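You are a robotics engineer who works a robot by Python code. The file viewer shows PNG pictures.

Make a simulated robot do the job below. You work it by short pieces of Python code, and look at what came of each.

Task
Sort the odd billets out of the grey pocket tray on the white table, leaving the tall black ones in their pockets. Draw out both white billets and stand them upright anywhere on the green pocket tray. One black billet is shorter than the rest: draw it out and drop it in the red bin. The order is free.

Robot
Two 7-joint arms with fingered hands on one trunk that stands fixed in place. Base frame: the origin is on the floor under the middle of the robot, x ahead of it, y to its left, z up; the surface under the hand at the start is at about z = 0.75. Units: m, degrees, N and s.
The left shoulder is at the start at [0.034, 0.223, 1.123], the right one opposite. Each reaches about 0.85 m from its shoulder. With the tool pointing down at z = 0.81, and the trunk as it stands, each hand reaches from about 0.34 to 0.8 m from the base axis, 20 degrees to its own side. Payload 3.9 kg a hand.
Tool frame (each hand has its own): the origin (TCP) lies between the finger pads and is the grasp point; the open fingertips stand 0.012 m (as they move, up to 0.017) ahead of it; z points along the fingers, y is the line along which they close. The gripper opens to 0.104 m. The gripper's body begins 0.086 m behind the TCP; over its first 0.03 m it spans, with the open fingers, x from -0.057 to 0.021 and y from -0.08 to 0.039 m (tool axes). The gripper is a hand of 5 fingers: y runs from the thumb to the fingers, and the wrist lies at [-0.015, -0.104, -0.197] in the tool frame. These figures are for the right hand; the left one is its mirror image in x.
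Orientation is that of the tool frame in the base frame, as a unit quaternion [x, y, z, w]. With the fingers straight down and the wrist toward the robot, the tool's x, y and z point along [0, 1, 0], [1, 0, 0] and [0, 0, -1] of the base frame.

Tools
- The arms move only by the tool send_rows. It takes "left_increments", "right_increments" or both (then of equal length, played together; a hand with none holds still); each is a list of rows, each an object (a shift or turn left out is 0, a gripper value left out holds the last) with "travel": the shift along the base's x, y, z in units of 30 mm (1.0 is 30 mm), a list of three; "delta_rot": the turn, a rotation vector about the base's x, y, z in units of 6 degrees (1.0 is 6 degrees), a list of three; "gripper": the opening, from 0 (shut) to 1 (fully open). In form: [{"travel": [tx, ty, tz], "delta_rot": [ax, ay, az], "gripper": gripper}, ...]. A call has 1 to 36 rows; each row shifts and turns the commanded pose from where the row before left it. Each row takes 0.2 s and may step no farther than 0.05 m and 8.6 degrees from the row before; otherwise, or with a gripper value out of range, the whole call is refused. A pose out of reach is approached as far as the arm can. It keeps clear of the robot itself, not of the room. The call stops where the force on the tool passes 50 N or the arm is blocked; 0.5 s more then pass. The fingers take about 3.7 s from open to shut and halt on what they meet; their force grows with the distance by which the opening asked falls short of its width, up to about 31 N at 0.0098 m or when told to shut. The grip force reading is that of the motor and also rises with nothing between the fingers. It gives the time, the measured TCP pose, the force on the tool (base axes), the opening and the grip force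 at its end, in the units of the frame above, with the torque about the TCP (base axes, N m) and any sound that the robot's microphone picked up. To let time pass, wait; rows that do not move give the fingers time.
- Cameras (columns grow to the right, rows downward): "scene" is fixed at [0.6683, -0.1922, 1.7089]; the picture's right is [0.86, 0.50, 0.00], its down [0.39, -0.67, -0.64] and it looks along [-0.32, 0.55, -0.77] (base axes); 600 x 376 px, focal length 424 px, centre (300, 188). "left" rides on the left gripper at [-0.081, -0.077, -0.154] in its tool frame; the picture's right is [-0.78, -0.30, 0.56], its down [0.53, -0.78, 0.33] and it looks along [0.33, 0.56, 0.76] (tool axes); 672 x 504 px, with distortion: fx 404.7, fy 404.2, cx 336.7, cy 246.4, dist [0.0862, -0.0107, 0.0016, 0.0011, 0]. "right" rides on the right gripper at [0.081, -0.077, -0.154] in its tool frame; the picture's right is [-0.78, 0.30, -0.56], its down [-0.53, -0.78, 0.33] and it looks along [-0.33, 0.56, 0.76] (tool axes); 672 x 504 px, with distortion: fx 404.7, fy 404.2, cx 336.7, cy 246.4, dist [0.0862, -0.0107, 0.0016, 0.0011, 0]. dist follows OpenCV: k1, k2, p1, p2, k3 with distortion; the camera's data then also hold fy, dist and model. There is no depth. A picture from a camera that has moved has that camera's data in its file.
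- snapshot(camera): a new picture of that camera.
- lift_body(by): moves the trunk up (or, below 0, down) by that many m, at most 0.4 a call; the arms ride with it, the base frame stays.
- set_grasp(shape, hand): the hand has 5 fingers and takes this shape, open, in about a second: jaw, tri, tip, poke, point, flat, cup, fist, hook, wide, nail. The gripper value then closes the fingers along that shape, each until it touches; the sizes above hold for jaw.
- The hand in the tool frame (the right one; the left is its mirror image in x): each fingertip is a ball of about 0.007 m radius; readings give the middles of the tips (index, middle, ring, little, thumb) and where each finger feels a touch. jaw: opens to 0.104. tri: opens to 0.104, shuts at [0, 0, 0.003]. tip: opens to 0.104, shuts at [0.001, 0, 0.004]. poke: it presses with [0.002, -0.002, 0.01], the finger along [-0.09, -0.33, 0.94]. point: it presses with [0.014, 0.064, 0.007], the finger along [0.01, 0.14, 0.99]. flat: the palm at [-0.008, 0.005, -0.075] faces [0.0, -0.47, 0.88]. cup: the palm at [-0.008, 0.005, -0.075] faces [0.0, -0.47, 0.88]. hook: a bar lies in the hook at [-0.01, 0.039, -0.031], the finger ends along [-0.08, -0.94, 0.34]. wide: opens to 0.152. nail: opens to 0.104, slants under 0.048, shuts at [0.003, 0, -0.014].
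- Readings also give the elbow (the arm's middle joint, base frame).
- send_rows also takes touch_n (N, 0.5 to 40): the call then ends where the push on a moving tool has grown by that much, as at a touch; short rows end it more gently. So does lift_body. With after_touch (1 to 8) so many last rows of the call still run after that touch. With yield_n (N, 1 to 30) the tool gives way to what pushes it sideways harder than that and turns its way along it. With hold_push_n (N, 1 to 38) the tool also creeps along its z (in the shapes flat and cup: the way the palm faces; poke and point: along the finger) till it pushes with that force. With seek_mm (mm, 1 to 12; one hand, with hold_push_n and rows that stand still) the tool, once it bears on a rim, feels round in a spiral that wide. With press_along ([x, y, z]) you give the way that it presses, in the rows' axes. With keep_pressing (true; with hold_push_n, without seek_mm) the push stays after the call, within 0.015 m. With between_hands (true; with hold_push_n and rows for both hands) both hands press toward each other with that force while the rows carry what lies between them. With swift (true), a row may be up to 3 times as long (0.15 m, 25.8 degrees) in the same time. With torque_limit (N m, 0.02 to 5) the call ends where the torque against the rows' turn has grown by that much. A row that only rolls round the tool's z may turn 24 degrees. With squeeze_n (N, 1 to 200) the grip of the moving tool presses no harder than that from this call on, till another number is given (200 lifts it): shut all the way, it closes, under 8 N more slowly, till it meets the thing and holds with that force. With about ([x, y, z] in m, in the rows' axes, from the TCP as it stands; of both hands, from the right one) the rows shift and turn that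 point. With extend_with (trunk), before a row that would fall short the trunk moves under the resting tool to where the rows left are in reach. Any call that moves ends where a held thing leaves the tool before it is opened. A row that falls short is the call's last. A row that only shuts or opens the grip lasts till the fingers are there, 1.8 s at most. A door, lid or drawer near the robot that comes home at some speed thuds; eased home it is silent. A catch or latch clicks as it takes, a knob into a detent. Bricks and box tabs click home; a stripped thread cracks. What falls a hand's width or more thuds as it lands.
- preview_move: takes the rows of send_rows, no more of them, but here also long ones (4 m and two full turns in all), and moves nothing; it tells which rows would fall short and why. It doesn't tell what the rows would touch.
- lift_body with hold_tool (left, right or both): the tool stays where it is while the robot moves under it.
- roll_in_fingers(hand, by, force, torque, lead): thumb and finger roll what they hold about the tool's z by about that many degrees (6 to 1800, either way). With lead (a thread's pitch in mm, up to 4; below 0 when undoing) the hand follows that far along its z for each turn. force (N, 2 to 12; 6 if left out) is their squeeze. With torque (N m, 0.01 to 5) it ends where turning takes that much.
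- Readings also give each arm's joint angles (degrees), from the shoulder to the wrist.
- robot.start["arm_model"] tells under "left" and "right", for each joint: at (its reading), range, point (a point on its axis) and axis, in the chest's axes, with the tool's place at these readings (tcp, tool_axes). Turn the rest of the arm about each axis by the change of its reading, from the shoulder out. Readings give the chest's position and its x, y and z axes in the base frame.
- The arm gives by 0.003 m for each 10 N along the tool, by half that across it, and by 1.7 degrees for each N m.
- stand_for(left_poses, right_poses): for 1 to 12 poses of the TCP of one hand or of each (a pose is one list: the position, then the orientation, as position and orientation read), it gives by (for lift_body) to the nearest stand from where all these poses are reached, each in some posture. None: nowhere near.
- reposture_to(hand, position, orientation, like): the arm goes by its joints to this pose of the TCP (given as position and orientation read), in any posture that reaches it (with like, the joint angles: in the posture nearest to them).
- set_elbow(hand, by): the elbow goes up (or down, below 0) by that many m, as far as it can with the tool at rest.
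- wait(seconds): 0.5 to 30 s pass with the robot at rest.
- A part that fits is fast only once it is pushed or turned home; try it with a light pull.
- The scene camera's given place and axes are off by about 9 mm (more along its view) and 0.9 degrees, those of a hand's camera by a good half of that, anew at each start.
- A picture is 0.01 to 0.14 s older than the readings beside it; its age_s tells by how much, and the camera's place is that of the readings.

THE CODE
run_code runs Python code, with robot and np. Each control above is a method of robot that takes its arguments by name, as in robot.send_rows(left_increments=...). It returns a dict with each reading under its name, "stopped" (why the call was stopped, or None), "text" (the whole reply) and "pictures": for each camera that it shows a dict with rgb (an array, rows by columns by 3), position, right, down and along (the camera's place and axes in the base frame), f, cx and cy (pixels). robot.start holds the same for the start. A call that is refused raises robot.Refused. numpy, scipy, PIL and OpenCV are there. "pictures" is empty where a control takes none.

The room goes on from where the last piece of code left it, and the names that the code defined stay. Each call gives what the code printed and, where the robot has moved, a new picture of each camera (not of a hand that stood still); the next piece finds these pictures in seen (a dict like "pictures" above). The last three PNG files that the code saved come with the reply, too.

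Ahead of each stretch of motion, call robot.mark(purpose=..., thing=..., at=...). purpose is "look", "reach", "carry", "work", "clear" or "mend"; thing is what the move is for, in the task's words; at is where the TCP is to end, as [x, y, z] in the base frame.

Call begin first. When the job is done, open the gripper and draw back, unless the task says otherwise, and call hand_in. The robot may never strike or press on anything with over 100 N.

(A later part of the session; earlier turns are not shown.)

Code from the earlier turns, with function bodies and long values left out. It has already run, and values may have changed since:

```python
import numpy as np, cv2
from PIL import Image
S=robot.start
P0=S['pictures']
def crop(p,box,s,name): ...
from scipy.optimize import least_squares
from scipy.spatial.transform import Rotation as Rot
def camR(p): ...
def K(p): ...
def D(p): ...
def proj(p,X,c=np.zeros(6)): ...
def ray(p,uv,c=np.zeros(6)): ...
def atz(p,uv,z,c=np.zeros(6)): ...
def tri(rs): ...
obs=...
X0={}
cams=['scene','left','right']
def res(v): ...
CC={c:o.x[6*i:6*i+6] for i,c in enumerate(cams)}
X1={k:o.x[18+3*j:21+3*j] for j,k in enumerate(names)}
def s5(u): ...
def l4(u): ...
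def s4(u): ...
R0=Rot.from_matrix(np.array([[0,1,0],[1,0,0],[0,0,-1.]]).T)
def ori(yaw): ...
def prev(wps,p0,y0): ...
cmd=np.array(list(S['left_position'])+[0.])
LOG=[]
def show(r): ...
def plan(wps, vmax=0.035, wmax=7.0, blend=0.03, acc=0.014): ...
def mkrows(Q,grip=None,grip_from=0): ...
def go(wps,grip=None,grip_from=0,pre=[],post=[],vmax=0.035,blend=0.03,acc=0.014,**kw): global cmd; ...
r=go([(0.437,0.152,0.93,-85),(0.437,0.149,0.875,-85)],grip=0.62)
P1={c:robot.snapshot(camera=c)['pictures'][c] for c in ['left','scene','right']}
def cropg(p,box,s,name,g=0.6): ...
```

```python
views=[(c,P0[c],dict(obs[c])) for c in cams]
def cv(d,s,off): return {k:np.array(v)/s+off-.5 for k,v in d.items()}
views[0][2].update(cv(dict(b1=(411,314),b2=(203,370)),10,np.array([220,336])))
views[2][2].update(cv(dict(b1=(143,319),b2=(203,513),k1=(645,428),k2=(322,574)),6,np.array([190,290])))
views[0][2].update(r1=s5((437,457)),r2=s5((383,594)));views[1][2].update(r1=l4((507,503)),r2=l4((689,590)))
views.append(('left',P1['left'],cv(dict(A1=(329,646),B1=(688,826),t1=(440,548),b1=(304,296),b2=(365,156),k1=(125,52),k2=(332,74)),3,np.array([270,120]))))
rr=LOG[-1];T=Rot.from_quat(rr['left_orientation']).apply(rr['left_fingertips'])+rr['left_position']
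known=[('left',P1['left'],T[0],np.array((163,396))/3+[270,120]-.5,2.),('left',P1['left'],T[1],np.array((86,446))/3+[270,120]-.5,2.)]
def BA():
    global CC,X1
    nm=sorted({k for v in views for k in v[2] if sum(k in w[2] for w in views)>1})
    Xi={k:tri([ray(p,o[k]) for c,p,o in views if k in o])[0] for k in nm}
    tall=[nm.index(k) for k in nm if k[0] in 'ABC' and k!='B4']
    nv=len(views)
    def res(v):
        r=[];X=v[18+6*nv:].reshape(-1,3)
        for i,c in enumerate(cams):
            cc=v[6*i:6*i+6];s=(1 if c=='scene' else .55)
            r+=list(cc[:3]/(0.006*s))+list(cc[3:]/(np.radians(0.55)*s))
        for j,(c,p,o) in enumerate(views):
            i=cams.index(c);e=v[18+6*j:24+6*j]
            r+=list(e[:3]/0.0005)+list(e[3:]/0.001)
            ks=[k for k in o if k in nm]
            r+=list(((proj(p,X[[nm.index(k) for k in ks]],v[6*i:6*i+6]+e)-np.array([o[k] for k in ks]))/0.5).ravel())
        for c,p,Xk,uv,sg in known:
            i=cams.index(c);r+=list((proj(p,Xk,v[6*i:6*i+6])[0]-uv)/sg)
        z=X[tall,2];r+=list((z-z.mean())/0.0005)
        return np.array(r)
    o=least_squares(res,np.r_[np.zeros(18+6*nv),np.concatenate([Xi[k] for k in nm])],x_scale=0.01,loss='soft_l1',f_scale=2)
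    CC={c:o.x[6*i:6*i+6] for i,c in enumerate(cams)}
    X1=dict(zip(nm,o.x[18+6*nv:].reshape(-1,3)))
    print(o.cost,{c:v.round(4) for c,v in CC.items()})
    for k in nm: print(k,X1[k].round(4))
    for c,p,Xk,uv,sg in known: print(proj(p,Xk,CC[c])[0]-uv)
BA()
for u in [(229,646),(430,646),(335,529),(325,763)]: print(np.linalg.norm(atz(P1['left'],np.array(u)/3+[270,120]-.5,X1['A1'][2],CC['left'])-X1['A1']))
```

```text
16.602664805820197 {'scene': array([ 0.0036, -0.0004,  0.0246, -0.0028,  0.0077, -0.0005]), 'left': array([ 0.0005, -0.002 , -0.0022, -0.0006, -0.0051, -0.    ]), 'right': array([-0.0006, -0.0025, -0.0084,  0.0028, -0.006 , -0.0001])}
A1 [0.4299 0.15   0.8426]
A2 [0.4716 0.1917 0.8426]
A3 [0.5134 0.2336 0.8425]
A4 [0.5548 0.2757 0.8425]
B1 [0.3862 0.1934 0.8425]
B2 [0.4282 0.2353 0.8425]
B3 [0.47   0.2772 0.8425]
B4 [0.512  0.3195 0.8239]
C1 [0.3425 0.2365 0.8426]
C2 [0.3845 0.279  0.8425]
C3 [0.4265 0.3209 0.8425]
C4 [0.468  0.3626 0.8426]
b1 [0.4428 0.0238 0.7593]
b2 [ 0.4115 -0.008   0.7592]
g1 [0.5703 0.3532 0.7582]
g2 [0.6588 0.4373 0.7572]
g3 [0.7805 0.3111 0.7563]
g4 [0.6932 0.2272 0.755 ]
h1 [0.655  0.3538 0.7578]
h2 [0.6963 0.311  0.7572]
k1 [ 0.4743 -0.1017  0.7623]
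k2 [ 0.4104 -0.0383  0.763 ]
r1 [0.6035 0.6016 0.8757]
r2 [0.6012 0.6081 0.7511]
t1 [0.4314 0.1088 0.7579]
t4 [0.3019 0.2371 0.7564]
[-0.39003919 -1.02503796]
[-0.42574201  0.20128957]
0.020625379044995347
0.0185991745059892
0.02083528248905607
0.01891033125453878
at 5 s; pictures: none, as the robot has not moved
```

```python
import inspect
def BA(pr=(0.005,0.005,0.015),verbose=True):
    global CC,X1,EE
    nm=sorted({k for v in views for k in v[2] if sum(k in w[2] for w in views)>1})
    Xi={k:tri([ray(p,o[k],CC[c]) for c,p,o in views if k in o])[0] for k in nm}
    tall=[nm.index(k) for k in nm if k[0] in 'ABC' and k!='B4']
    nv=len(views)
    def res(v):
        r=[];X=v[18+6*nv:].reshape(-1,3)
        for i,c in enumerate(cams):
            cc=v[6*i:6*i+6];s=(1 if c=='scene' else .55)
            r+=list(cc[:3]/(np.array(pr)*s))+list(cc[3:]/(np.radians(0.55)*s))
        for j,(c,p,o) in enumerate(views):
            i=cams.index(c);e=v[18+6*j:24+6*j]
            r+=list(e[:3]/0.0007)+list(e[3:]/0.0015)
            ks=[k for k in o if k in nm]
            r+=list(((proj(p,X[[nm.index(k) for k in ks]],v[6*i:6*i+6]+e)-np.array([o[k] for k in ks]))/0.6).ravel())
        for c,p,Xk,uv,sg in known:
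            i=cams.index(c);r+=list((proj(p,Xk,v[6*i:6*i+6])[0]-uv)/sg)
        z=X[tall,2];r+=list((z-z.mean())/0.0005)
        return np.array(r)
    o=least_squares(res,np.r_[np.zeros(18+6*nv),np.concatenate([Xi[k] for k in nm])],x_scale=0.01)
    CC={c:o.x[6*i:6*i+6] for i,c in enumerate(cams)};EE=o.x[18:18+6*nv].reshape(-1,6)
    X1=dict(zip(nm,o.x[18+6*nv:].reshape(-1,3)))
    print(o.cost,{c:v.round(4) for c,v in CC.items()})
    print({k:X1[k].round(4).tolist() for k in nm})
BA()
def overlay(p,c,circs,box,s,name,g=0.7):
    a=(255*(p['rgb']/255.)**g).astype(np.uint8)
    im=Image.fromarray(a).crop(box); im=np.array(im.resize((im.width*s,im.height*s),Image.BICUBIC))
    t=np.linspace(0,2*np.pi,50)
    for X,rad in circs:
        uv=(proj(p,np.array(X)+rad*np.c_[np.cos(t),np.sin(t),0*t],c)+.5-box[:2])*s
        for u in uv:
            if abs(u).max()<1e4: cv2.circle(im,(int(u[0]),int(u[1])),1,(255,0,0),-1)
    Image.fromarray(im).save(name)
overlay(P1['left'],CC['left'],[(X1[k]-[0,0,dz],0.0195) for k in ['A1','B1','A2','B2'] for dz in [0,0.085]],(270,220,620,504),3,'c_l.png')
for h in ['left','right']:
    R=Rot.from_quat(S[h+'_orientation']);T=R.apply(S[h+'_fingertips'])+S[h+'_position']
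    print(h,((proj(P0['scene'],T,CC['scene'])+.5-[120,0])*4).round(0).tolist())
```

```text
8.610838137248615 {'scene': array([ 0.0013, -0.0009,  0.0274, -0.0037,  0.0061,  0.0012]), 'left': array([ 0.0008, -0.0021, -0.0032, -0.0003, -0.0032, -0.0003]), 'right': array([-0.0006, -0.0019, -0.0093,  0.0011, -0.0049, -0.0006])}
{'A1': [0.4289, 0.1508, 0.8449], 'A2': [0.4705, 0.1924, 0.845], 'A3': [0.5122, 0.2342, 0.845], 'A4': [0.5534, 0.2762, 0.8449], 'B1': [0.3855, 0.194, 0.8449], 'B2': [0.4272, 0.2358, 0.845], 'B3': [0.4689, 0.2776, 0.8449], 'B4': [0.5107, 0.3198, 0.8267], 'C1': [0.3418, 0.2369, 0.845], 'C2': [0.3837, 0.2793, 0.8449], 'C3': [0.4255, 0.3211, 0.845], 'C4': [0.4669, 0.3627, 0.845], 'b1': [0.442, 0.0253, 0.7619], 'b2': [0.4109, -0.0064, 0.7617], 'g1': [0.5688, 0.3535, 0.7613], 'g2': [0.6569, 0.4374, 0.7605], 'g3': [0.7782, 0.3117, 0.7596], 'g4': [0.6913, 0.2281, 0.7581], 'h1': [0.6532, 0.3542, 0.761], 'h2': [0.6943, 0.3116, 0.7604], 'k1': [0.4735, -0.0998, 0.7646], 'k2': [0.4099, -0.0368, 0.7652], 'r1': [0.6016, 0.6008, 0.8788], 'r2': [0.5995, 0.6076, 0.7546], 't1': [0.4306, 0.1099, 0.7607], 't4': [0.3015, 0.2377, 0.7589]}
left [[757.0, 514.0], [777.0, 495.0], [796.0, 467.0], [808.0, 415.0], [554.0, 423.0]]
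right [[512.0, 975.0], [489.0, 1012.0], [461.0, 1041.0], [421.0, 1046.0], [257.0, 857.0]]
at 5 s; pictures: c_l.png
```

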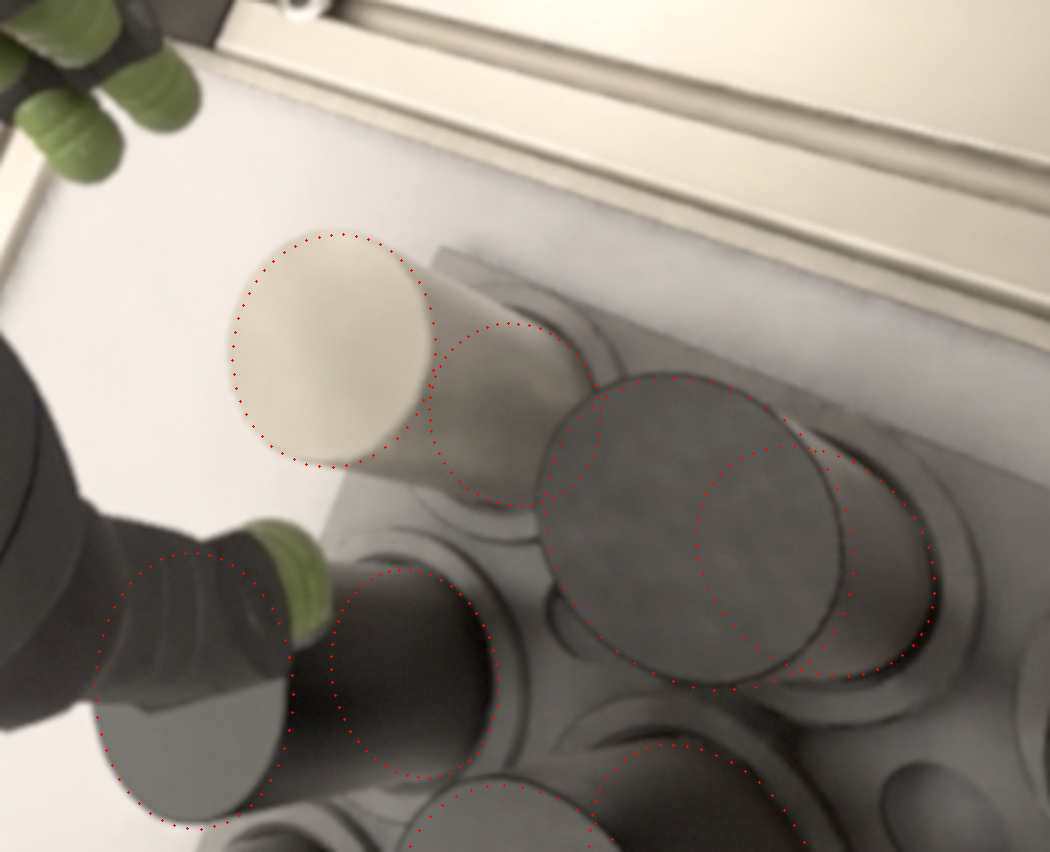

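```python
cmd[:3]=LOG[-1]['left_position']
robot.mark(purpose='reach',thing='near white billet',at=[0.4297,0.150,0.822])
r=go([(0.4297,0.150,0.855,-85),(0.4297,0.150,0.822,-85)],vmax=0.015,acc=0.008,blend=0.015)
```

```text
stopped None
t 6.8
left_position [0.428, 0.1513, 0.8218]
left_orientation [0.999, 0.045, 0.0, 0.0]
left_wrist_force [-0.3, 0.1, 0.2]
left_torque [-0.04, -0.01, -0.01]
left_gripper_width 0.0635
left_finger_force 0.1
left_fingertips [[-0.009, 0.0392, 0.0036], [0.0086, 0.0388, 0.0031], [0.0255, -0.0068, -0.0546], [0.0358, -0.0079, -0.0627], [0.0003, -0.0396, 0.0026]]
left_joint angles [58.5, 51.0, -61.2, 105.7, 91.9, -65.7, -41.0]
left_elbow [0.2182, 0.4654, 0.9991]
left joints allow a turn about the tool's z of [150.0, -180.0]
at 7 s; pictures: scene, left
```

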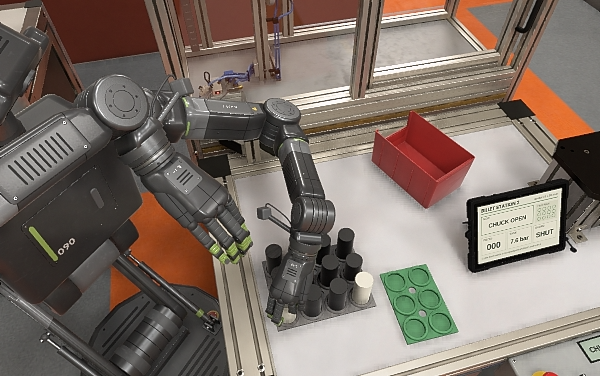

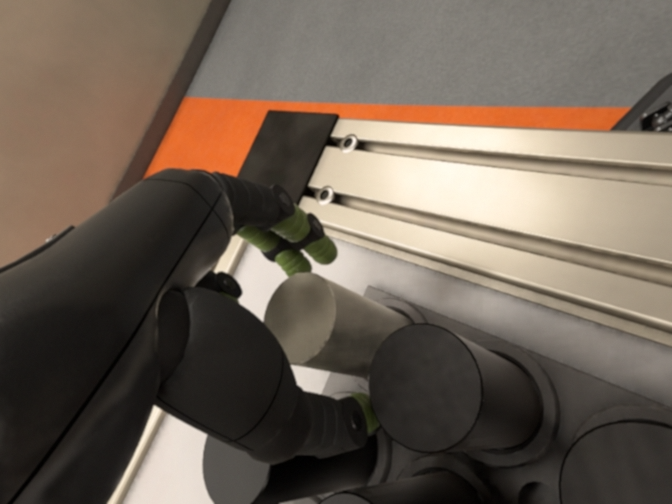

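```python
cmd[:3]=[0.4288,0.1515,0.8197]
P2=dict(seen)
overlay(P2['left'],CC['left'],[(X1[k]-[0,0,dz],0.0195) for k in ['A1','B1','A2','C1'] for dz in [0]],(230,100,580,480),3,'c_l.png')
```

```text
at 7 s; pictures: c_l.png
```

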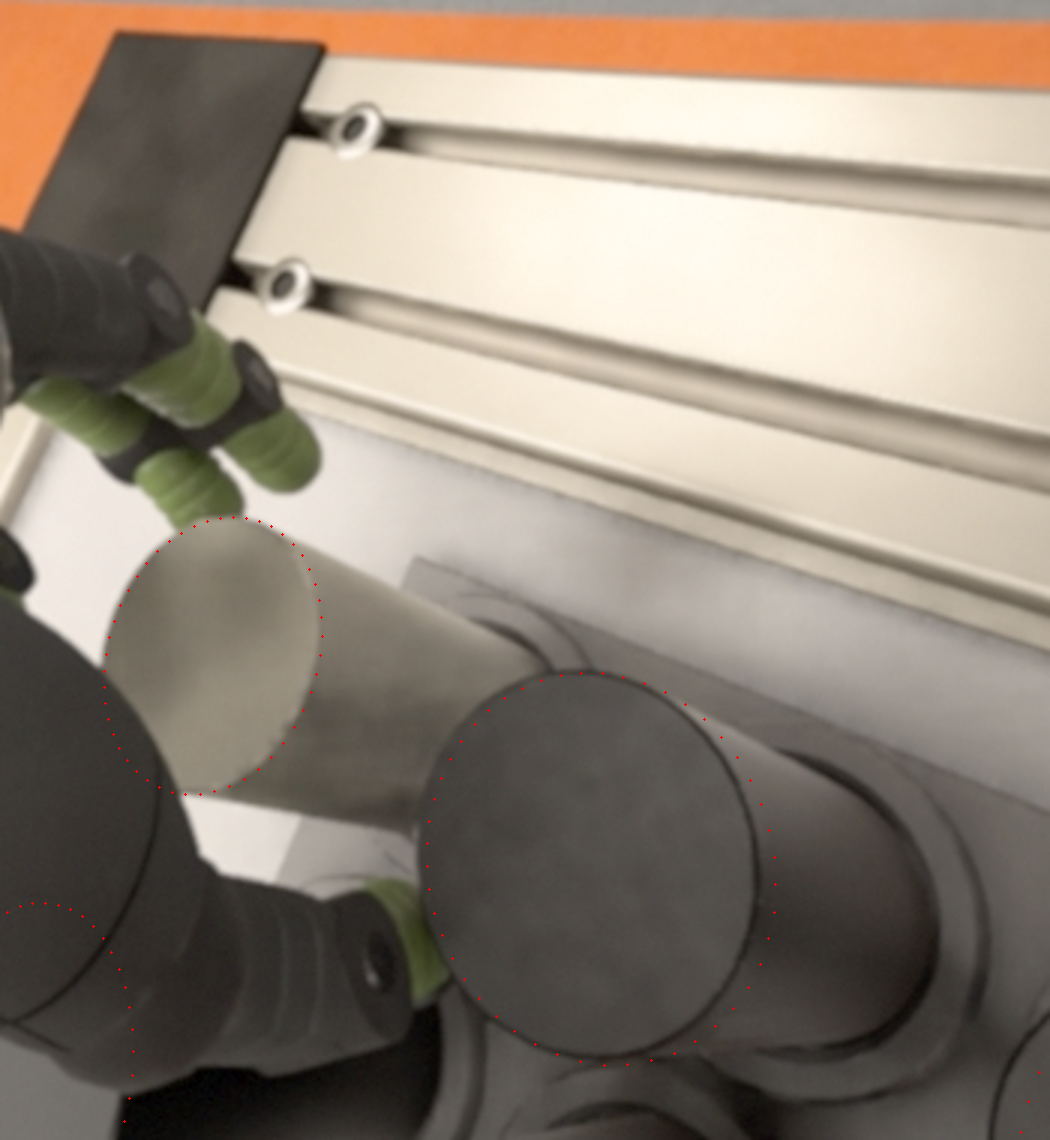

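```python
views.append(('left',P2['left'],cv(dict(A1=(211,655),B1=(586,860),t1=(415,557),b1=(286,286),b2=(357,130),k1=(116,32),k2=(327,43)),3,np.array([230,100]))))
BA()
d=X1['A1'][:2]-np.array(LOG[-1]['left_position'][:2]);print(d)
d=np.clip(d,-.003,.003)
robot.mark(purpose='reach',thing='near white billet',at=[0.4297,0.150,0.822])
r=robot.send_rows(left_increments=[{'travel':[d[0]/.03,d[1]/.03,0],'gripper':0.52},{'gripper':0.0},{},{}],squeeze_n=15);cmd[:2]+=d
show(r)
```

```text
10.629168007009484 {'scene': array([ 0.0015, -0.0005,  0.0263, -0.0034,  0.0058,  0.0009]), 'left': array([ 0.0007, -0.0022, -0.0029,  0.0002, -0.0036, -0.0002]), 'right': array([-0.0005, -0.0021, -0.009 ,  0.0014, -0.0051, -0.0001])}
{'A1': [0.4296, 0.1506, 0.8434], 'A2': [0.4712, 0.1922, 0.8435], 'A3': [0.5129, 0.2341, 0.8435], 'A4': [0.5543, 0.2762, 0.8435], 'B1': [0.386, 0.1938, 0.8435], 'B2': [0.4278, 0.2357, 0.8435], 'B3': [0.4696, 0.2776, 0.8435], 'B4': [0.5115, 0.3199, 0.8252], 'C1': [0.3422, 0.2368, 0.8435], 'C2': [0.3842, 0.2793, 0.8435], 'C3': [0.4261, 0.3212, 0.8435], 'C4': [0.4676, 0.3629, 0.8435], 'b1': [0.4426, 0.0247, 0.7606], 'b2': [0.4114, -0.0071, 0.7603], 'g1': [0.5697, 0.3537, 0.7595], 'g2': [0.658, 0.4378, 0.7587], 'g3': [0.7796, 0.3118, 0.7578], 'g4': [0.6924, 0.2279, 0.7564], 'h1': [0.6543, 0.3544, 0.7592], 'h2': [0.6955, 0.3116, 0.7587], 'k1': [0.4744, -0.1009, 0.763], 'k2': [0.4105, -0.0381, 0.7628], 'r1': [0.6027, 0.6017, 0.8772], 'r2': [0.6006, 0.6086, 0.7525], 't1': [0.4308, 0.1096, 0.7603], 't4': [0.3017, 0.2375, 0.7573]}
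[ 0.00157009 -0.00074742]
stopped None
t 9.0
left_position [0.4306, 0.15, 0.8212]
left_orientation [0.999, 0.045, 0.0, 0.0]
left_wrist_force [0.3, -1.1, -0.6]
left_torque [-0.03, -0.01, -0.02]
left_gripper_width 0.032
left_finger_force 14.0
left_fingertips [[-0.0095, 0.0218, 0.0047], [0.0092, 0.023, 0.0042], [0.0245, -0.0069, -0.0619], [0.0364, -0.0075, -0.0672], [0.0003, -0.0249, 0.0032]]
left_joint angles [58.6, 50.7, -61.2, 105.3, 91.9, -65.8, -41.1]
left_elbow [0.2198, 0.4666, 0.9986]
left_mean force [0.0, -0.28, -0.05]
left_touch [[-0.0079, 0.0164, 0.004], [0.0069, 0.0183, 0.0034], None, None, [0.0007, -0.0202, 0.0044]]
right_mean force [0.08, -0.16, -0.23]
left joints allow a turn about the tool's z of [150.0, -180.0]
at 9 s; pictures: scene, left
```

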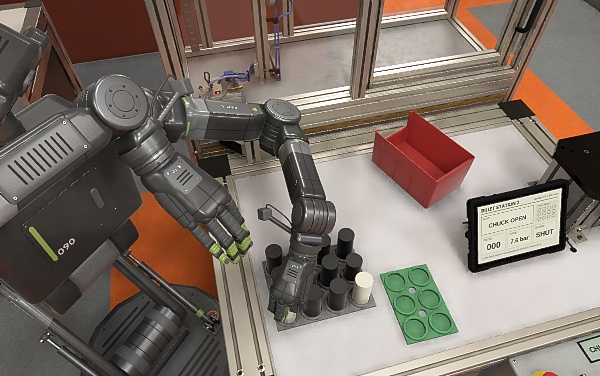

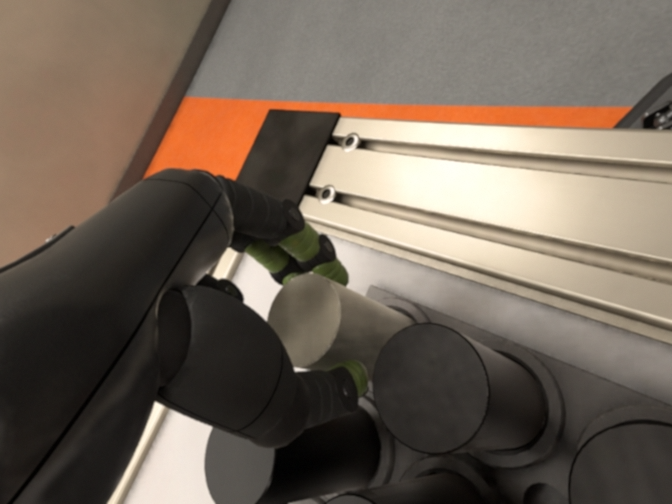

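```python
pk={}
for n,uv in dict(p1=(871,430),p2=(929,565),p3=(991,708),p4=(1016,398),p5=(1077,531),p6=(1143,673)).items():
    pk[n]=atz(P0['scene'],np.array(uv)/6+[250,210]-.5,0.763,CC['scene']);print(n,pk[n].round(4))
robot.mark(purpose='carry',thing='near white billet',at=[float(pk['p3'][0]),float(pk['p3'][1]),0.822])
r=go([(cmd[0],cmd[1],0.93,-85)],vmax=0.025,acc=0.008)
```

```text
p1 [0.6111 0.3518 0.763 ]
p2 [0.6523 0.3094 0.763 ]
p3 [0.6931 0.2678 0.763 ]
p4 [0.6562 0.3946 0.763 ]
p5 [0.6969 0.3517 0.763 ]
p6 [0.7375 0.3093 0.763 ]
stopped None
t 11.1
left_position [0.4308, 0.1506, 0.932]
left_orientation [0.999, 0.044, 0.0, 0.0]
left_wrist_force [1.1, -0.4, -1.3]
left_torque [0.01, 0.02, 0.01]
left_gripper_width 0.0314
left_finger_force 15.2
left_fingertips [[-0.0095, 0.0218, 0.0047], [0.0092, 0.023, 0.0042], [0.0257, -0.0042, -0.0664], [0.0378, -0.0046, -0.0701], [-0.0007, -0.0263, 0.0032]]
left_joint angles [70.6, 51.2, -56.7, 108.4, 99.7, -76.3, -33.1]
left_elbow [0.24, 0.4669, 1.0404]
left_touch [[-0.0087, 0.0178, 0.0043], [0.0072, 0.0176, 0.0042], None, None, [-0.0005, -0.0211, 0.0039]]
left joints allow a turn about the tool's z of [150.0, -150.0]
at 11 s; pictures: scene, left
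```

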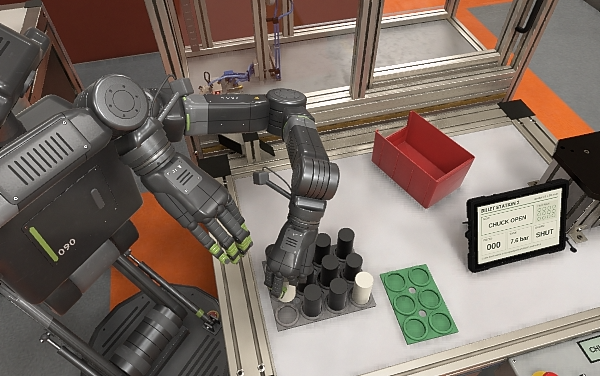

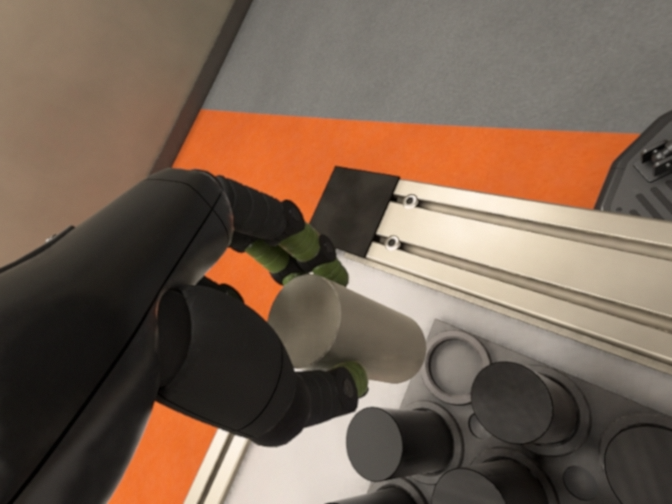

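```python
P3=dict(seen);R3=LOG[-1]
print(prev([(0.693,0.268,0.937,-15),(0.693,0.268,0.85,-15),(0.693,0.268,0.815,-15)],cmd[:3],cmd[3])['text'])
r=go([(0.693,0.268,0.937,-15),(0.693,0.268,0.848,-15)],blend=0.045,acc=0.01)
```

```text
every row is in reach
left fingertips at the last pose, as now bent (base frame): [[0.711, 0.253, 0.813], [0.717, 0.27, 0.813], [0.695, 0.293, 0.883], [0.697, 0.305, 0.887], [0.667, 0.274, 0.814]]
stopped None
t 14.9
left_position [0.6924, 0.2678, 0.8481]
left_orientation [0.793, 0.609, -0.001, 0.003]
left_wrist_force [-0.1, 0.6, -2.1]
left_torque [-0.02, -0.02, -0.01]
left_gripper_width 0.031
left_finger_force 14.7
left_fingertips [[-0.0101, 0.0218, 0.004], [0.0085, 0.0228, 0.0038], [0.0257, -0.0042, -0.0664], [0.0378, -0.0046, -0.0701], [-0.0006, -0.026, 0.0029]]
left_joint angles [74.7, 33.8, -62.8, 57.8, 64.7, -56.7, 5.0]
left_elbow [0.3022, 0.3915, 1.035]
left_touch [[-0.0083, 0.0179, 0.0039], [0.0068, 0.0175, 0.0044], None, None, [-0.0013, -0.0201, 0.0027]]
left joints allow a turn about the tool's z of [40.0, -90.0]
at 15 s; pictures: scene, left
```

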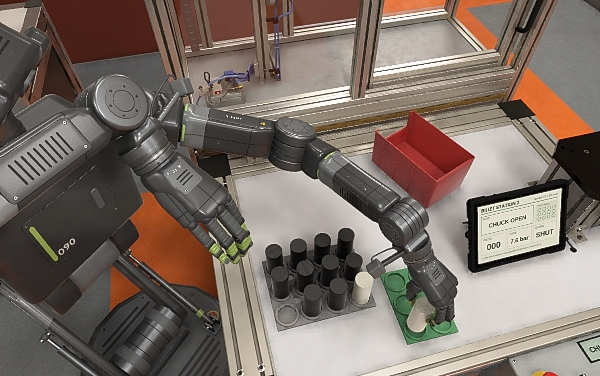

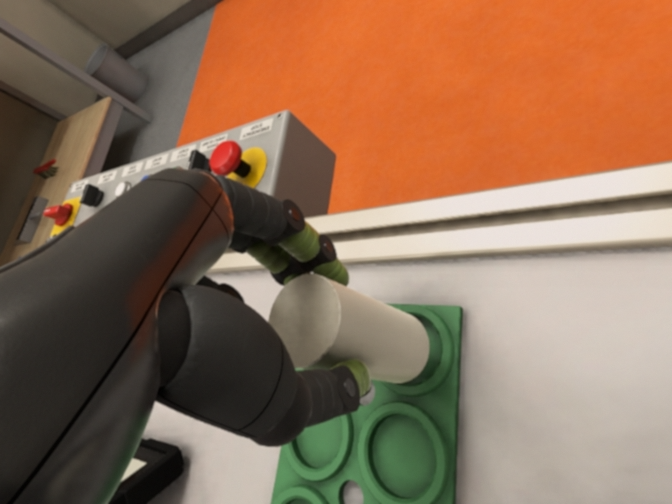

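```python
P4=dict(seen);R4=LOG[-1]
def tool2base(r,x): return Rot.from_quat(r['left_orientation']).apply(x)+r['left_position']
top=tool2base(R4,[-0.0008,-0.001,-0.022]);bot=tool2base(R4,[-0.0008,-0.001,0.066])
overlay(P4['left'],CC['left'],[(top,.019),(bot,.019)]+[(pk[k],r_) for k in ['p3','p2','p5'] for r_ in (0.0225,0.028)],(250,260,490,504),5,'c_l.png')
overlay(P4['scene'],CC['scene'],[(top,.019),(bot,.019)]+[(pk[k],r_) for k in ['p3','p2'] for r_ in (0.0225,)],(380,270,470,350),12,'c_s.png',1)
top3=tool2base(R3,[-0.0008,-0.001,-0.022]);bot3=tool2base(R3,[-0.0008,-0.001,0.066])
overlay(P3['left'],CC['left'],[(top3,.019),(bot3,.019),(X1['A1']-[0,0,0.08],0.0225)],(260,260,510,490),5,'c_r.png')
```

```text
at 15 s; pictures: c_l.png, c_s.png, c_r.png
```

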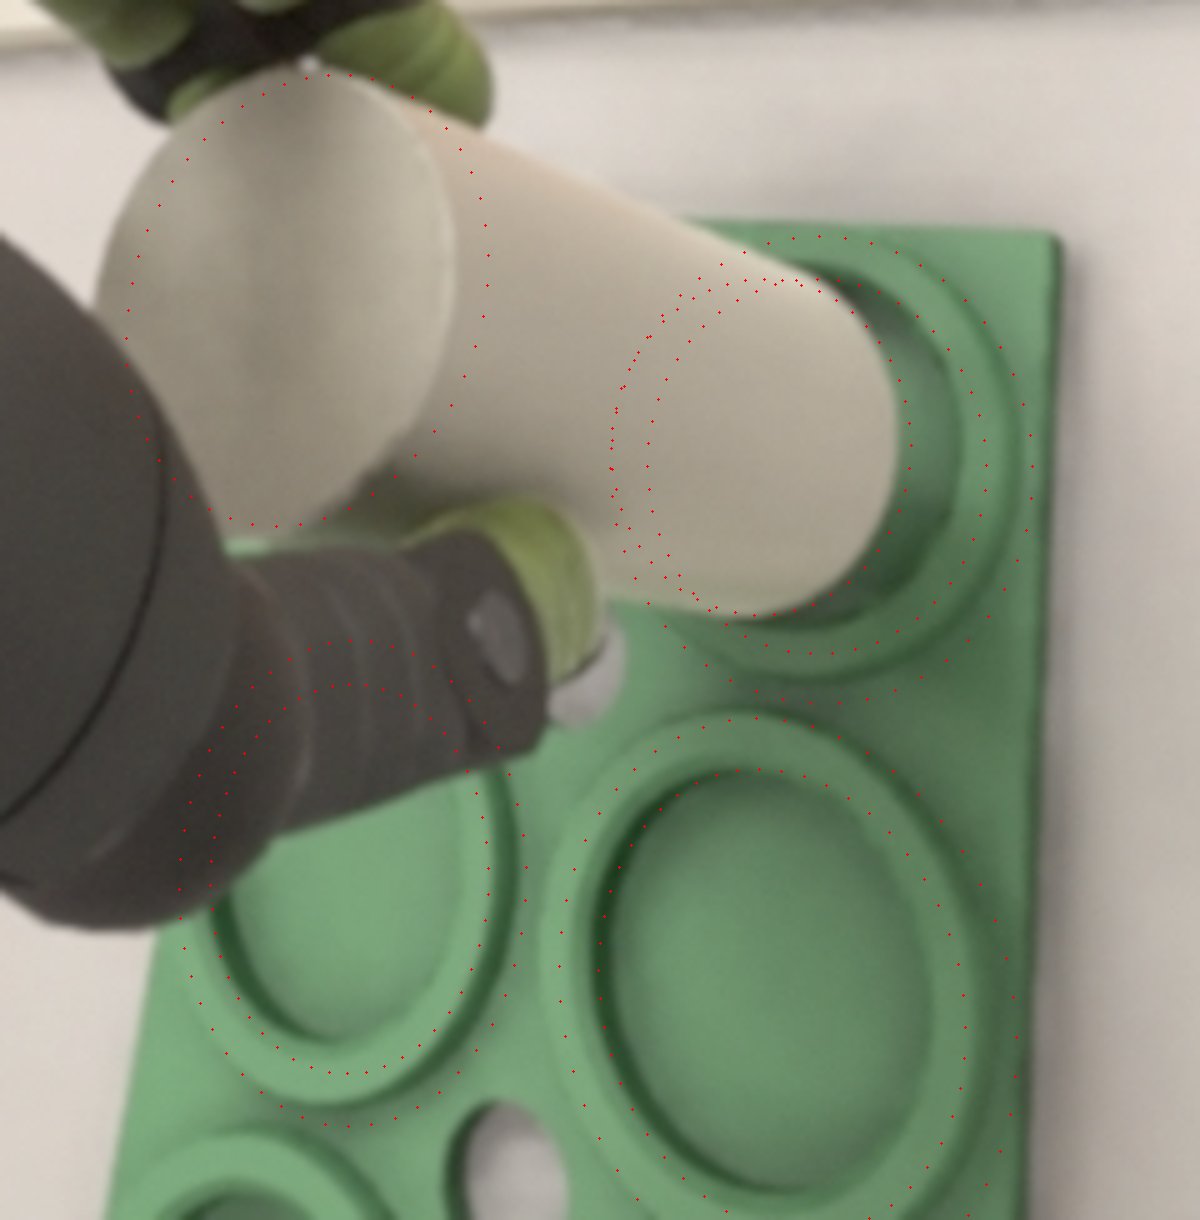

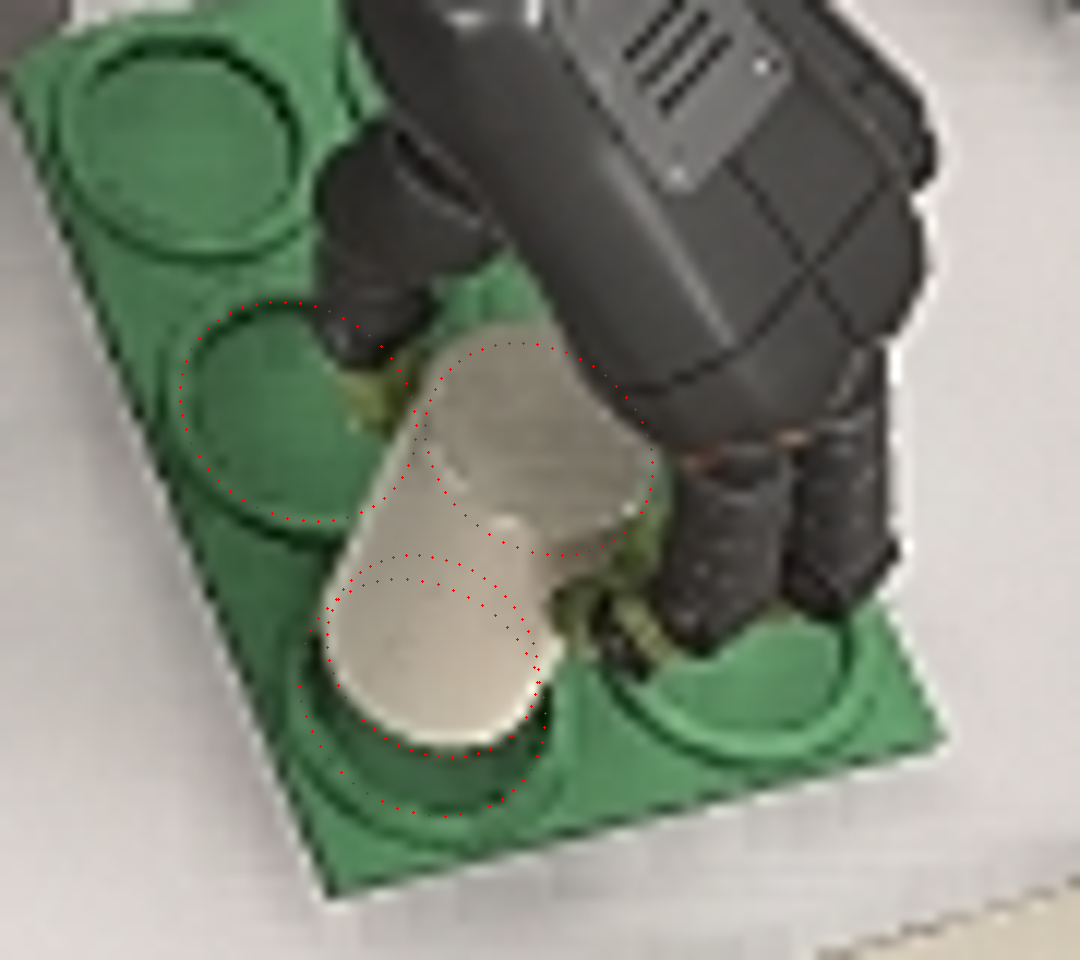

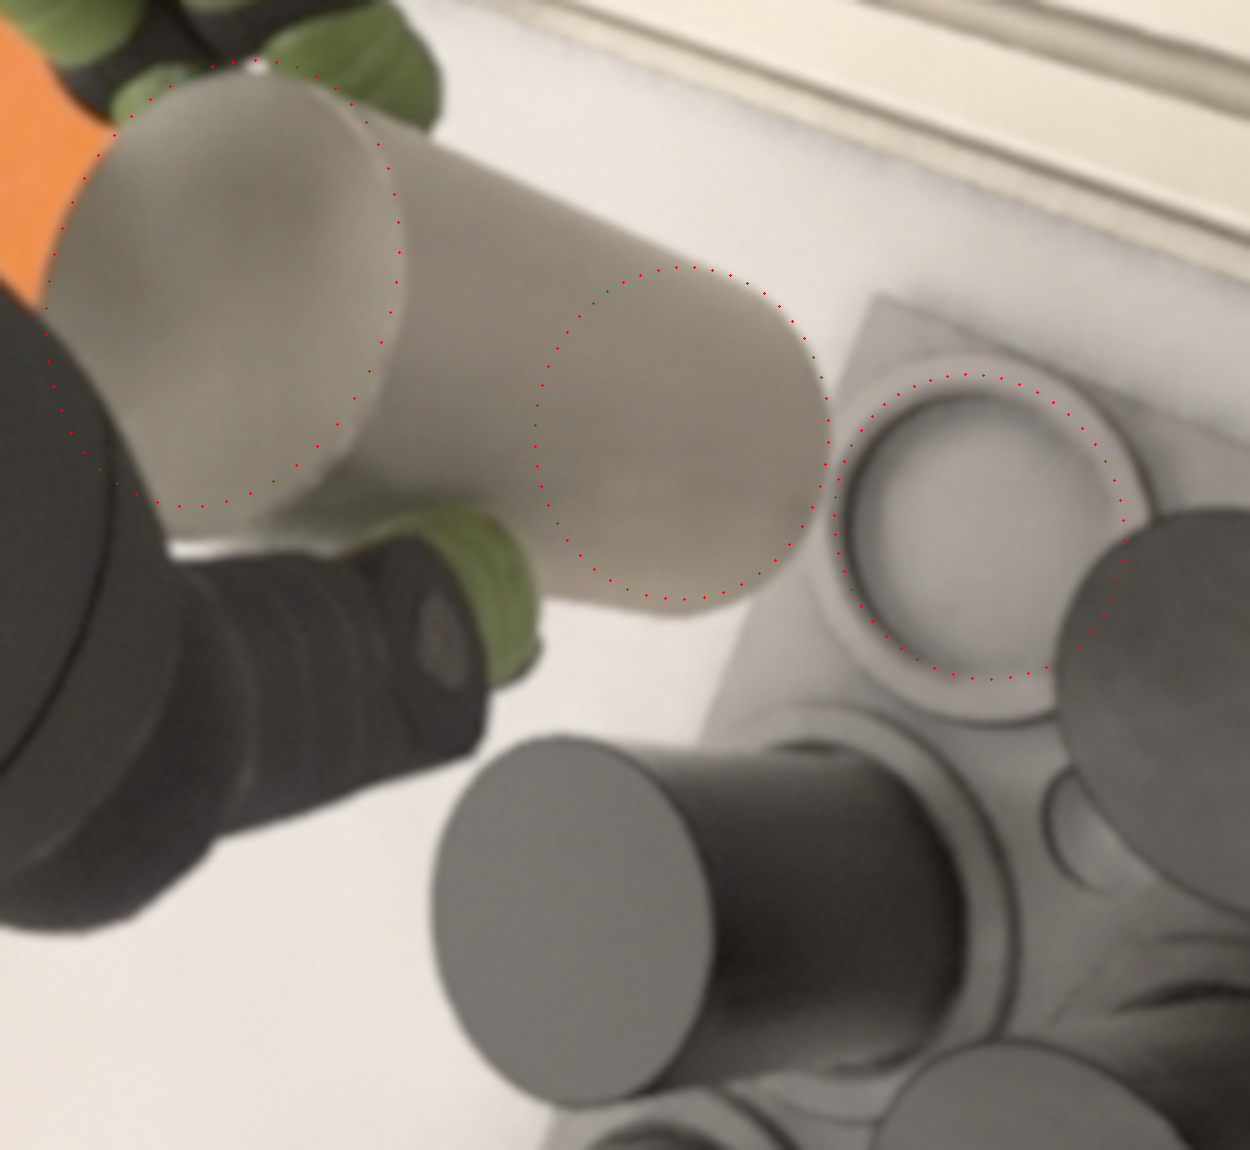

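```python
sn=robot.snapshot(camera='left');print(sn['text'])
Rt0=Rot.from_quat(S['left_orientation']).as_matrix()
camRt=camR(P0['left'])@Rt0; camPt=Rt0.T@(P0['left']['position']-S['left_position'])
def pose_from_pic(p):
    R=Rot.from_matrix(camR(p).T@camRt); return p['position']-R.apply(camPt),R
for p in [P1,P2,P3,P4,sn['pictures']]:
    a,R=pose_from_pic(p['left']);print(a.round(4),(R*R0.inv()).as_euler('zyx',degrees=True).round(2))
def fitc(p,uvs,z,r=None,c='left'):
    X=np.array([atz(p,u,z,CC[c])[:2] for u in uvs])
    f=lambda v: np.linalg.norm(X-v[:2],axis=1)-(r or v[2])
    o=least_squares(f,np.r_[X.mean(0),.02],x_scale=.01)
    return o.x.round(4),np.abs(o.fun).max().round(4)
U=lambda L:np.array(L)/5+[250,260]-.5
e2=U([(750,768),(592,940),(790,1196),(935,1020),(655,803),(690,1157),(875,850),(900,1140)])
e3=U([(820,261),(900,293),(950,370),(963,440),(945,525),(900,590),(850,618),(790,627)])
ef=U([(800,272),(850,305),(885,365),(898,430),(888,500),(855,565),(805,605),(750,618)])
et=U([(97,300),(125,190),(200,100),(290,66),(380,90),(435,165),(455,260),(435,370),(370,480),(250,538)])
a,R=pose_from_pic(P4['left'])
for z in [0.760,0.763,0.766]: print(z,fitc(P4['left'],e2,z),fitc(P4['left'],e3,z))
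for dz in [0.062,0.066,0.07]: print('foot',dz,fitc(P4['left'],ef,a[2]-dz))
for dz in [0.02,0.022,0.024]: print('top',dz,fitc(P4['left'],et,a[2]+dz))
views.append(('left',P4['left'],cv(dict(g4=(1056,233),h1=(513,1190)),5,np.array([250,260]))))
views.append(('left',P3['left'],cv(dict(t1=(876,293),A2=(571,921)),5,np.array([260,260]))))
BA()
for z in [0.760,0.763,0.766]: print(z,fitc(P4['left'],e2,z),fitc(P4['left'],e3,z))
for dz in [0.062,0.066,0.07]: print('foot',dz,fitc(P4['left'],ef,a[2]-dz))
for dz in [0.02,0.022,0.024]: print('top',dz,fitc(P4['left'],et,a[2]+dz))
```

```text
taken
[0.4351 0.1477 0.8762] [-8.484e+01 -1.600e-01  4.000e-02]
[0.4264 0.1498 0.8213] [-8.491e+01 -2.000e-01 -1.000e-02]
[0.4281 0.1516 0.9323] [-8.482e+01 -1.900e-01  8.000e-02]
[0.6938 0.2672 0.8491] [-15.06  -0.13  -0.1 ]
[0.6938 0.2672 0.8491] [-15.06  -0.13  -0.1 ]
0.76 (array([0.6555, 0.3114, 0.0213]), np.float64(0.0007)) (array([0.6982, 0.2687, 0.0228]), np.float64(0.0004))
0.763 (array([0.6548, 0.3101, 0.021 ]), np.float64(0.0007)) (array([0.697 , 0.2679, 0.0225]), np.float64(0.0004))
0.766 (array([0.6541, 0.3089, 0.0208]), np.float64(0.0006)) (array([0.6957, 0.2672, 0.0222]), np.float64(0.0004))
foot 0.062 (array([0.6919, 0.2672, 0.0202]), np.float64(0.0002))
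foot 0.066 (array([0.6936, 0.2683, 0.0206]), np.float64(0.0002))
foot 0.07 (array([0.6954, 0.2693, 0.0209]), np.float64(0.0002))
top 0.02 (array([0.6946, 0.2706, 0.0201]), np.float64(0.0009))
top 0.022 (array([0.6932, 0.2697, 0.0198]), np.float64(0.0009))
top 0.024 (array([0.6917, 0.2688, 0.0195]), np.float64(0.0009))
13.314306789182357 {'scene': array([ 0.0018, -0.0011,  0.0229, -0.0017,  0.0045, -0.0007]), 'left': array([ 0.0005, -0.0016, -0.0019, -0.0018, -0.004 , -0.0005]), 'right': array([-0.0005, -0.0027, -0.0092,  0.0022, -0.0069, -0.0009])}
{'A1': [0.431, 0.1501, 0.8415], 'A2': [0.473, 0.1922, 0.8416], 'A3': [0.5149, 0.234, 0.8416], 'A4': [0.5564, 0.2761, 0.8416], 'B1': [0.3872, 0.1936, 0.8416], 'B2': [0.4293, 0.2357, 0.8416], 'B3': [0.4713, 0.2777, 0.8415], 'B4': [0.5136, 0.3201, 0.823], 'C1': [0.3434, 0.2369, 0.8416], 'C2': [0.3856, 0.2795, 0.8416], 'C3': [0.4277, 0.3215, 0.8416], 'C4': [0.4695, 0.3633, 0.8416], 'b1': [0.4438, 0.0236, 0.7586], 'b2': [0.4124, -0.0084, 0.7583], 'g1': [0.5722, 0.3539, 0.757], 'g2': [0.6612, 0.4383, 0.756], 'g3': [0.7831, 0.3115, 0.7554], 'g4': [0.6958, 0.2274, 0.7539], 'h1': [0.6574, 0.3545, 0.7563], 'h2': [0.6986, 0.3114, 0.7562], 'k1': [0.4756, -0.1026, 0.7612], 'k2': [0.4114, -0.0394, 0.761], 'r1': [0.6058, 0.6032, 0.8747], 'r2': [0.6038, 0.6099, 0.7495], 't1': [0.4321, 0.1089, 0.7582], 't4': [0.3029, 0.2376, 0.7551]}
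0.76 (array([0.656 , 0.3115, 0.0212]), np.float64(0.0007)) (array([0.6985, 0.2689, 0.0227]), np.float64(0.0004))
0.763 (array([0.6553, 0.3102, 0.0209]), np.float64(0.0007)) (array([0.6973, 0.2681, 0.0224]), np.float64(0.0004))
0.766 (array([0.6546, 0.309 , 0.0207]), np.float64(0.0007)) (array([0.6961, 0.2674, 0.0222]), np.float64(0.0004))
foot 0.062 (array([0.6922, 0.2674, 0.0201]), np.float64(0.0002))
foot 0.066 (array([0.6939, 0.2685, 0.0205]), np.float64(0.0002))
foot 0.07 (array([0.6957, 0.2695, 0.0209]), np.float64(0.0002))
top 0.02 (array([0.6946, 0.2708, 0.0199]), np.float64(0.0009))
top 0.022 (array([0.6932, 0.2699, 0.0197]), np.float64(0.0009))
top 0.024 (array([0.6917, 0.269 , 0.0194]), np.float64(0.0009))
at 15 s; pictures: none, as the robot has not moved
```

```python
robot.mark(purpose='carry',thing='near white billet',at=[0.697,0.268,0.821])
r=go([(cmd[0]+0.004,cmd[1]+0.0002,0.830,-15)],vmax=0.01,acc=0.005)
P5={c:robot.snapshot(camera=c)['pictures'][c] for c in ['left','scene']}
cropg(P5['left'],(340,280,490,430),8,'c_l.png',0.8)
cropg(P5['scene'],(390,290,450,350),14,'c_s.png',0.8)
```

```text
stopped None
t 16.3
left_position [0.6969, 0.2681, 0.8317]
left_orientation [0.793, 0.609, -0.001, 0.003]
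left_wrist_force [-0.3, 1.4, 0.1]
left_torque [-0.01, -0.01, 0.0]
left_gripper_width 0.031
left_finger_force 15.2
left_fingertips [[-0.0101, 0.0218, 0.004], [0.0085, 0.0228, 0.0038], [0.0257, -0.0042, -0.0664], [0.0378, -0.0046, -0.0701], [-0.0006, -0.026, 0.0029]]
left_joint angles [73.5, 32.4, -62.7, 54.8, 64.6, -54.6, 3.3]
left_elbow [0.3047, 0.3837, 1.027]
left_touch [[-0.0083, 0.0175, 0.004], [0.0068, 0.0186, 0.0039], None, None, [-0.0002, -0.0208, 0.0029]]
left joints allow a turn about the tool's z of [30.0, -90.0]
at 16 s; pictures: scene, left, c_l.png, c_s.png
```

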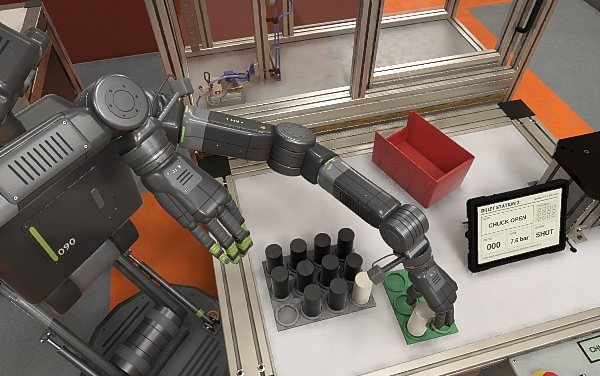

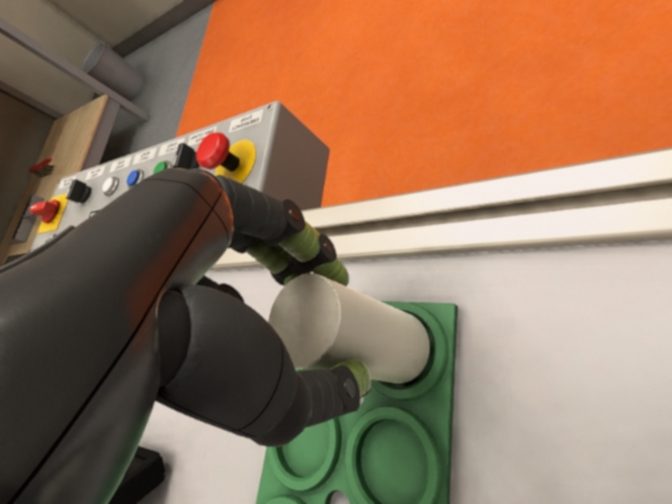

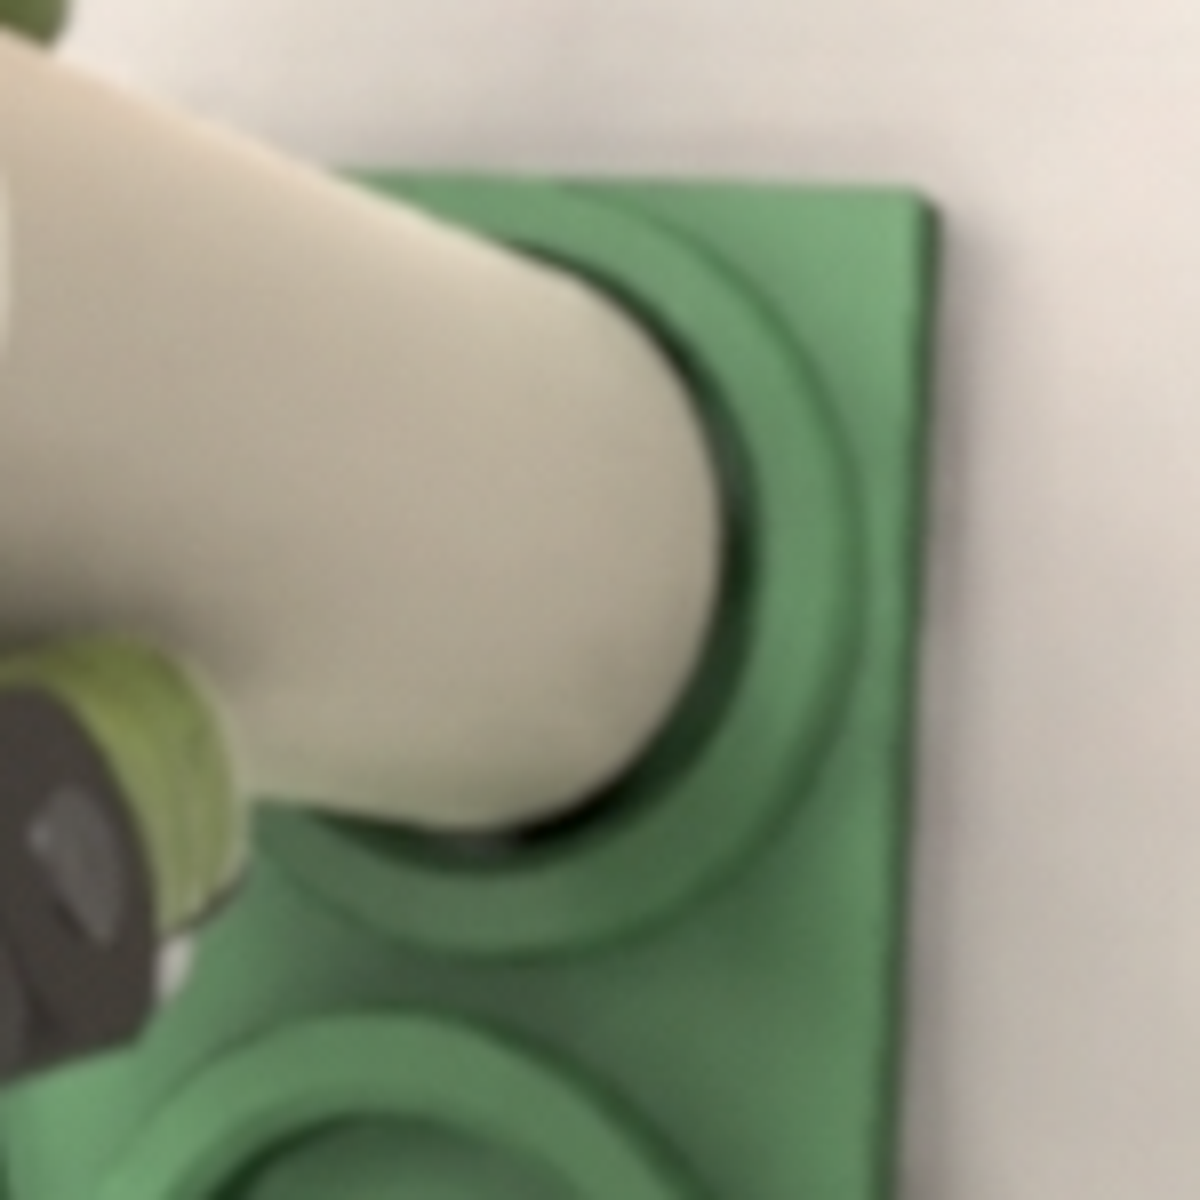

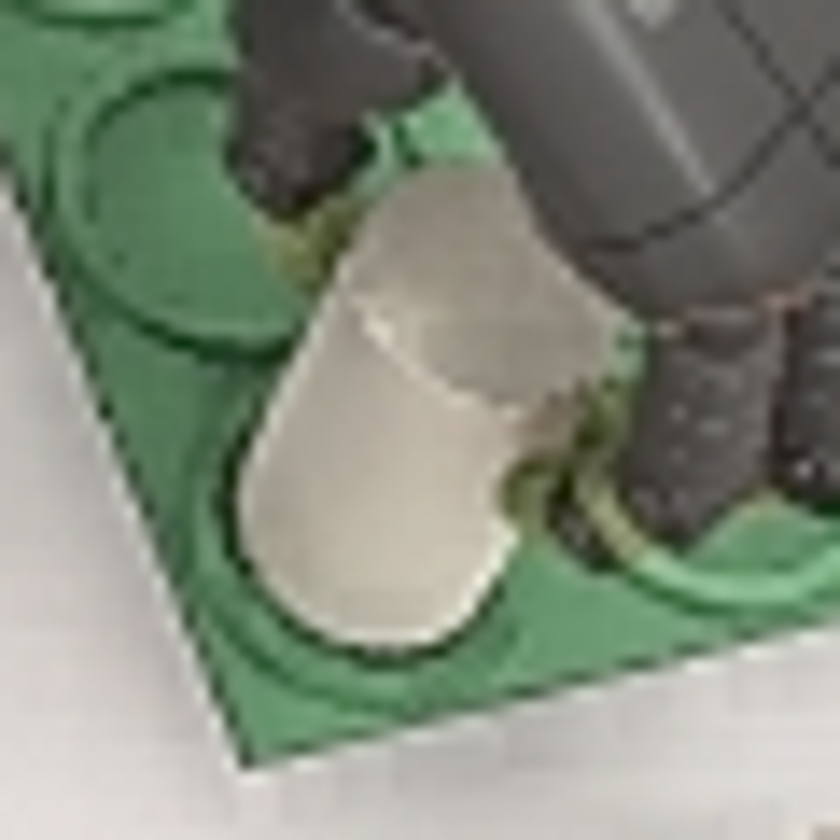

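```python
def seat(dx,dy,n=7,step=0.002,tn=4):
    rows=[{'travel':[dx/.03,dy/.03,-0.0015/.03]}]+[{'travel':[0,0,-step/.03]}]*n
    r=robot.send_rows(left_increments=rows,touch_n=tn)
    cmd[:3]+=[dx,dy,-0.0015-n*step]
    if r['stopped']: cmd[:3]=r['left_position']
    show(r);return r
r=seat(-0.001,0.0007,n=6)
P6={c:robot.snapshot(camera=c)['pictures'][c] for c in ['left','scene']}
cropg(P6['left'],(340,280,490,430),8,'c_l.png',0.8)
cropg(P6['scene'],(390,290,450,350),14,'c_s.png',0.8)
```

```text
stopped stopped in row 7 (left hand): the force on the tool changed by as much as was asked; the commanded pose now lies on the row's line, as far along as the tool got
t 18.5
left_position [0.6961, 0.2682, 0.8201]
left_orientation [0.793, 0.609, -0.001, 0.002]
left_wrist_force [-0.2, -0.2, 0.1]
left_torque [0.03, -0.02, 0.05]
left_gripper_width 0.031
left_finger_force 15.1
left_fingertips [[-0.0101, 0.0218, 0.004], [0.0085, 0.0228, 0.0038], [0.0257, -0.0042, -0.0664], [0.0378, -0.0046, -0.0701], [-0.0006, -0.026, 0.0029]]
left_joint angles [72.7, 32.1, -62.6, 54.2, 64.5, -53.8, 2.9]
left_elbow [0.3014, 0.3836, 1.0245]
left_touch [[-0.0077, 0.0164, 0.0044], [0.007, 0.0181, 0.0039], None, None, [-0.0006, -0.0213, 0.0035]]
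left joints allow a turn about the tool's z of [30.0, -90.0]
stopped in row 7 (left hand) the force on the tool changed by as much as was asked; the commanded pose now lies on the row's line, as far along as the tool got
at 19 s; pictures: scene, left, c_l.png, c_s.png
```

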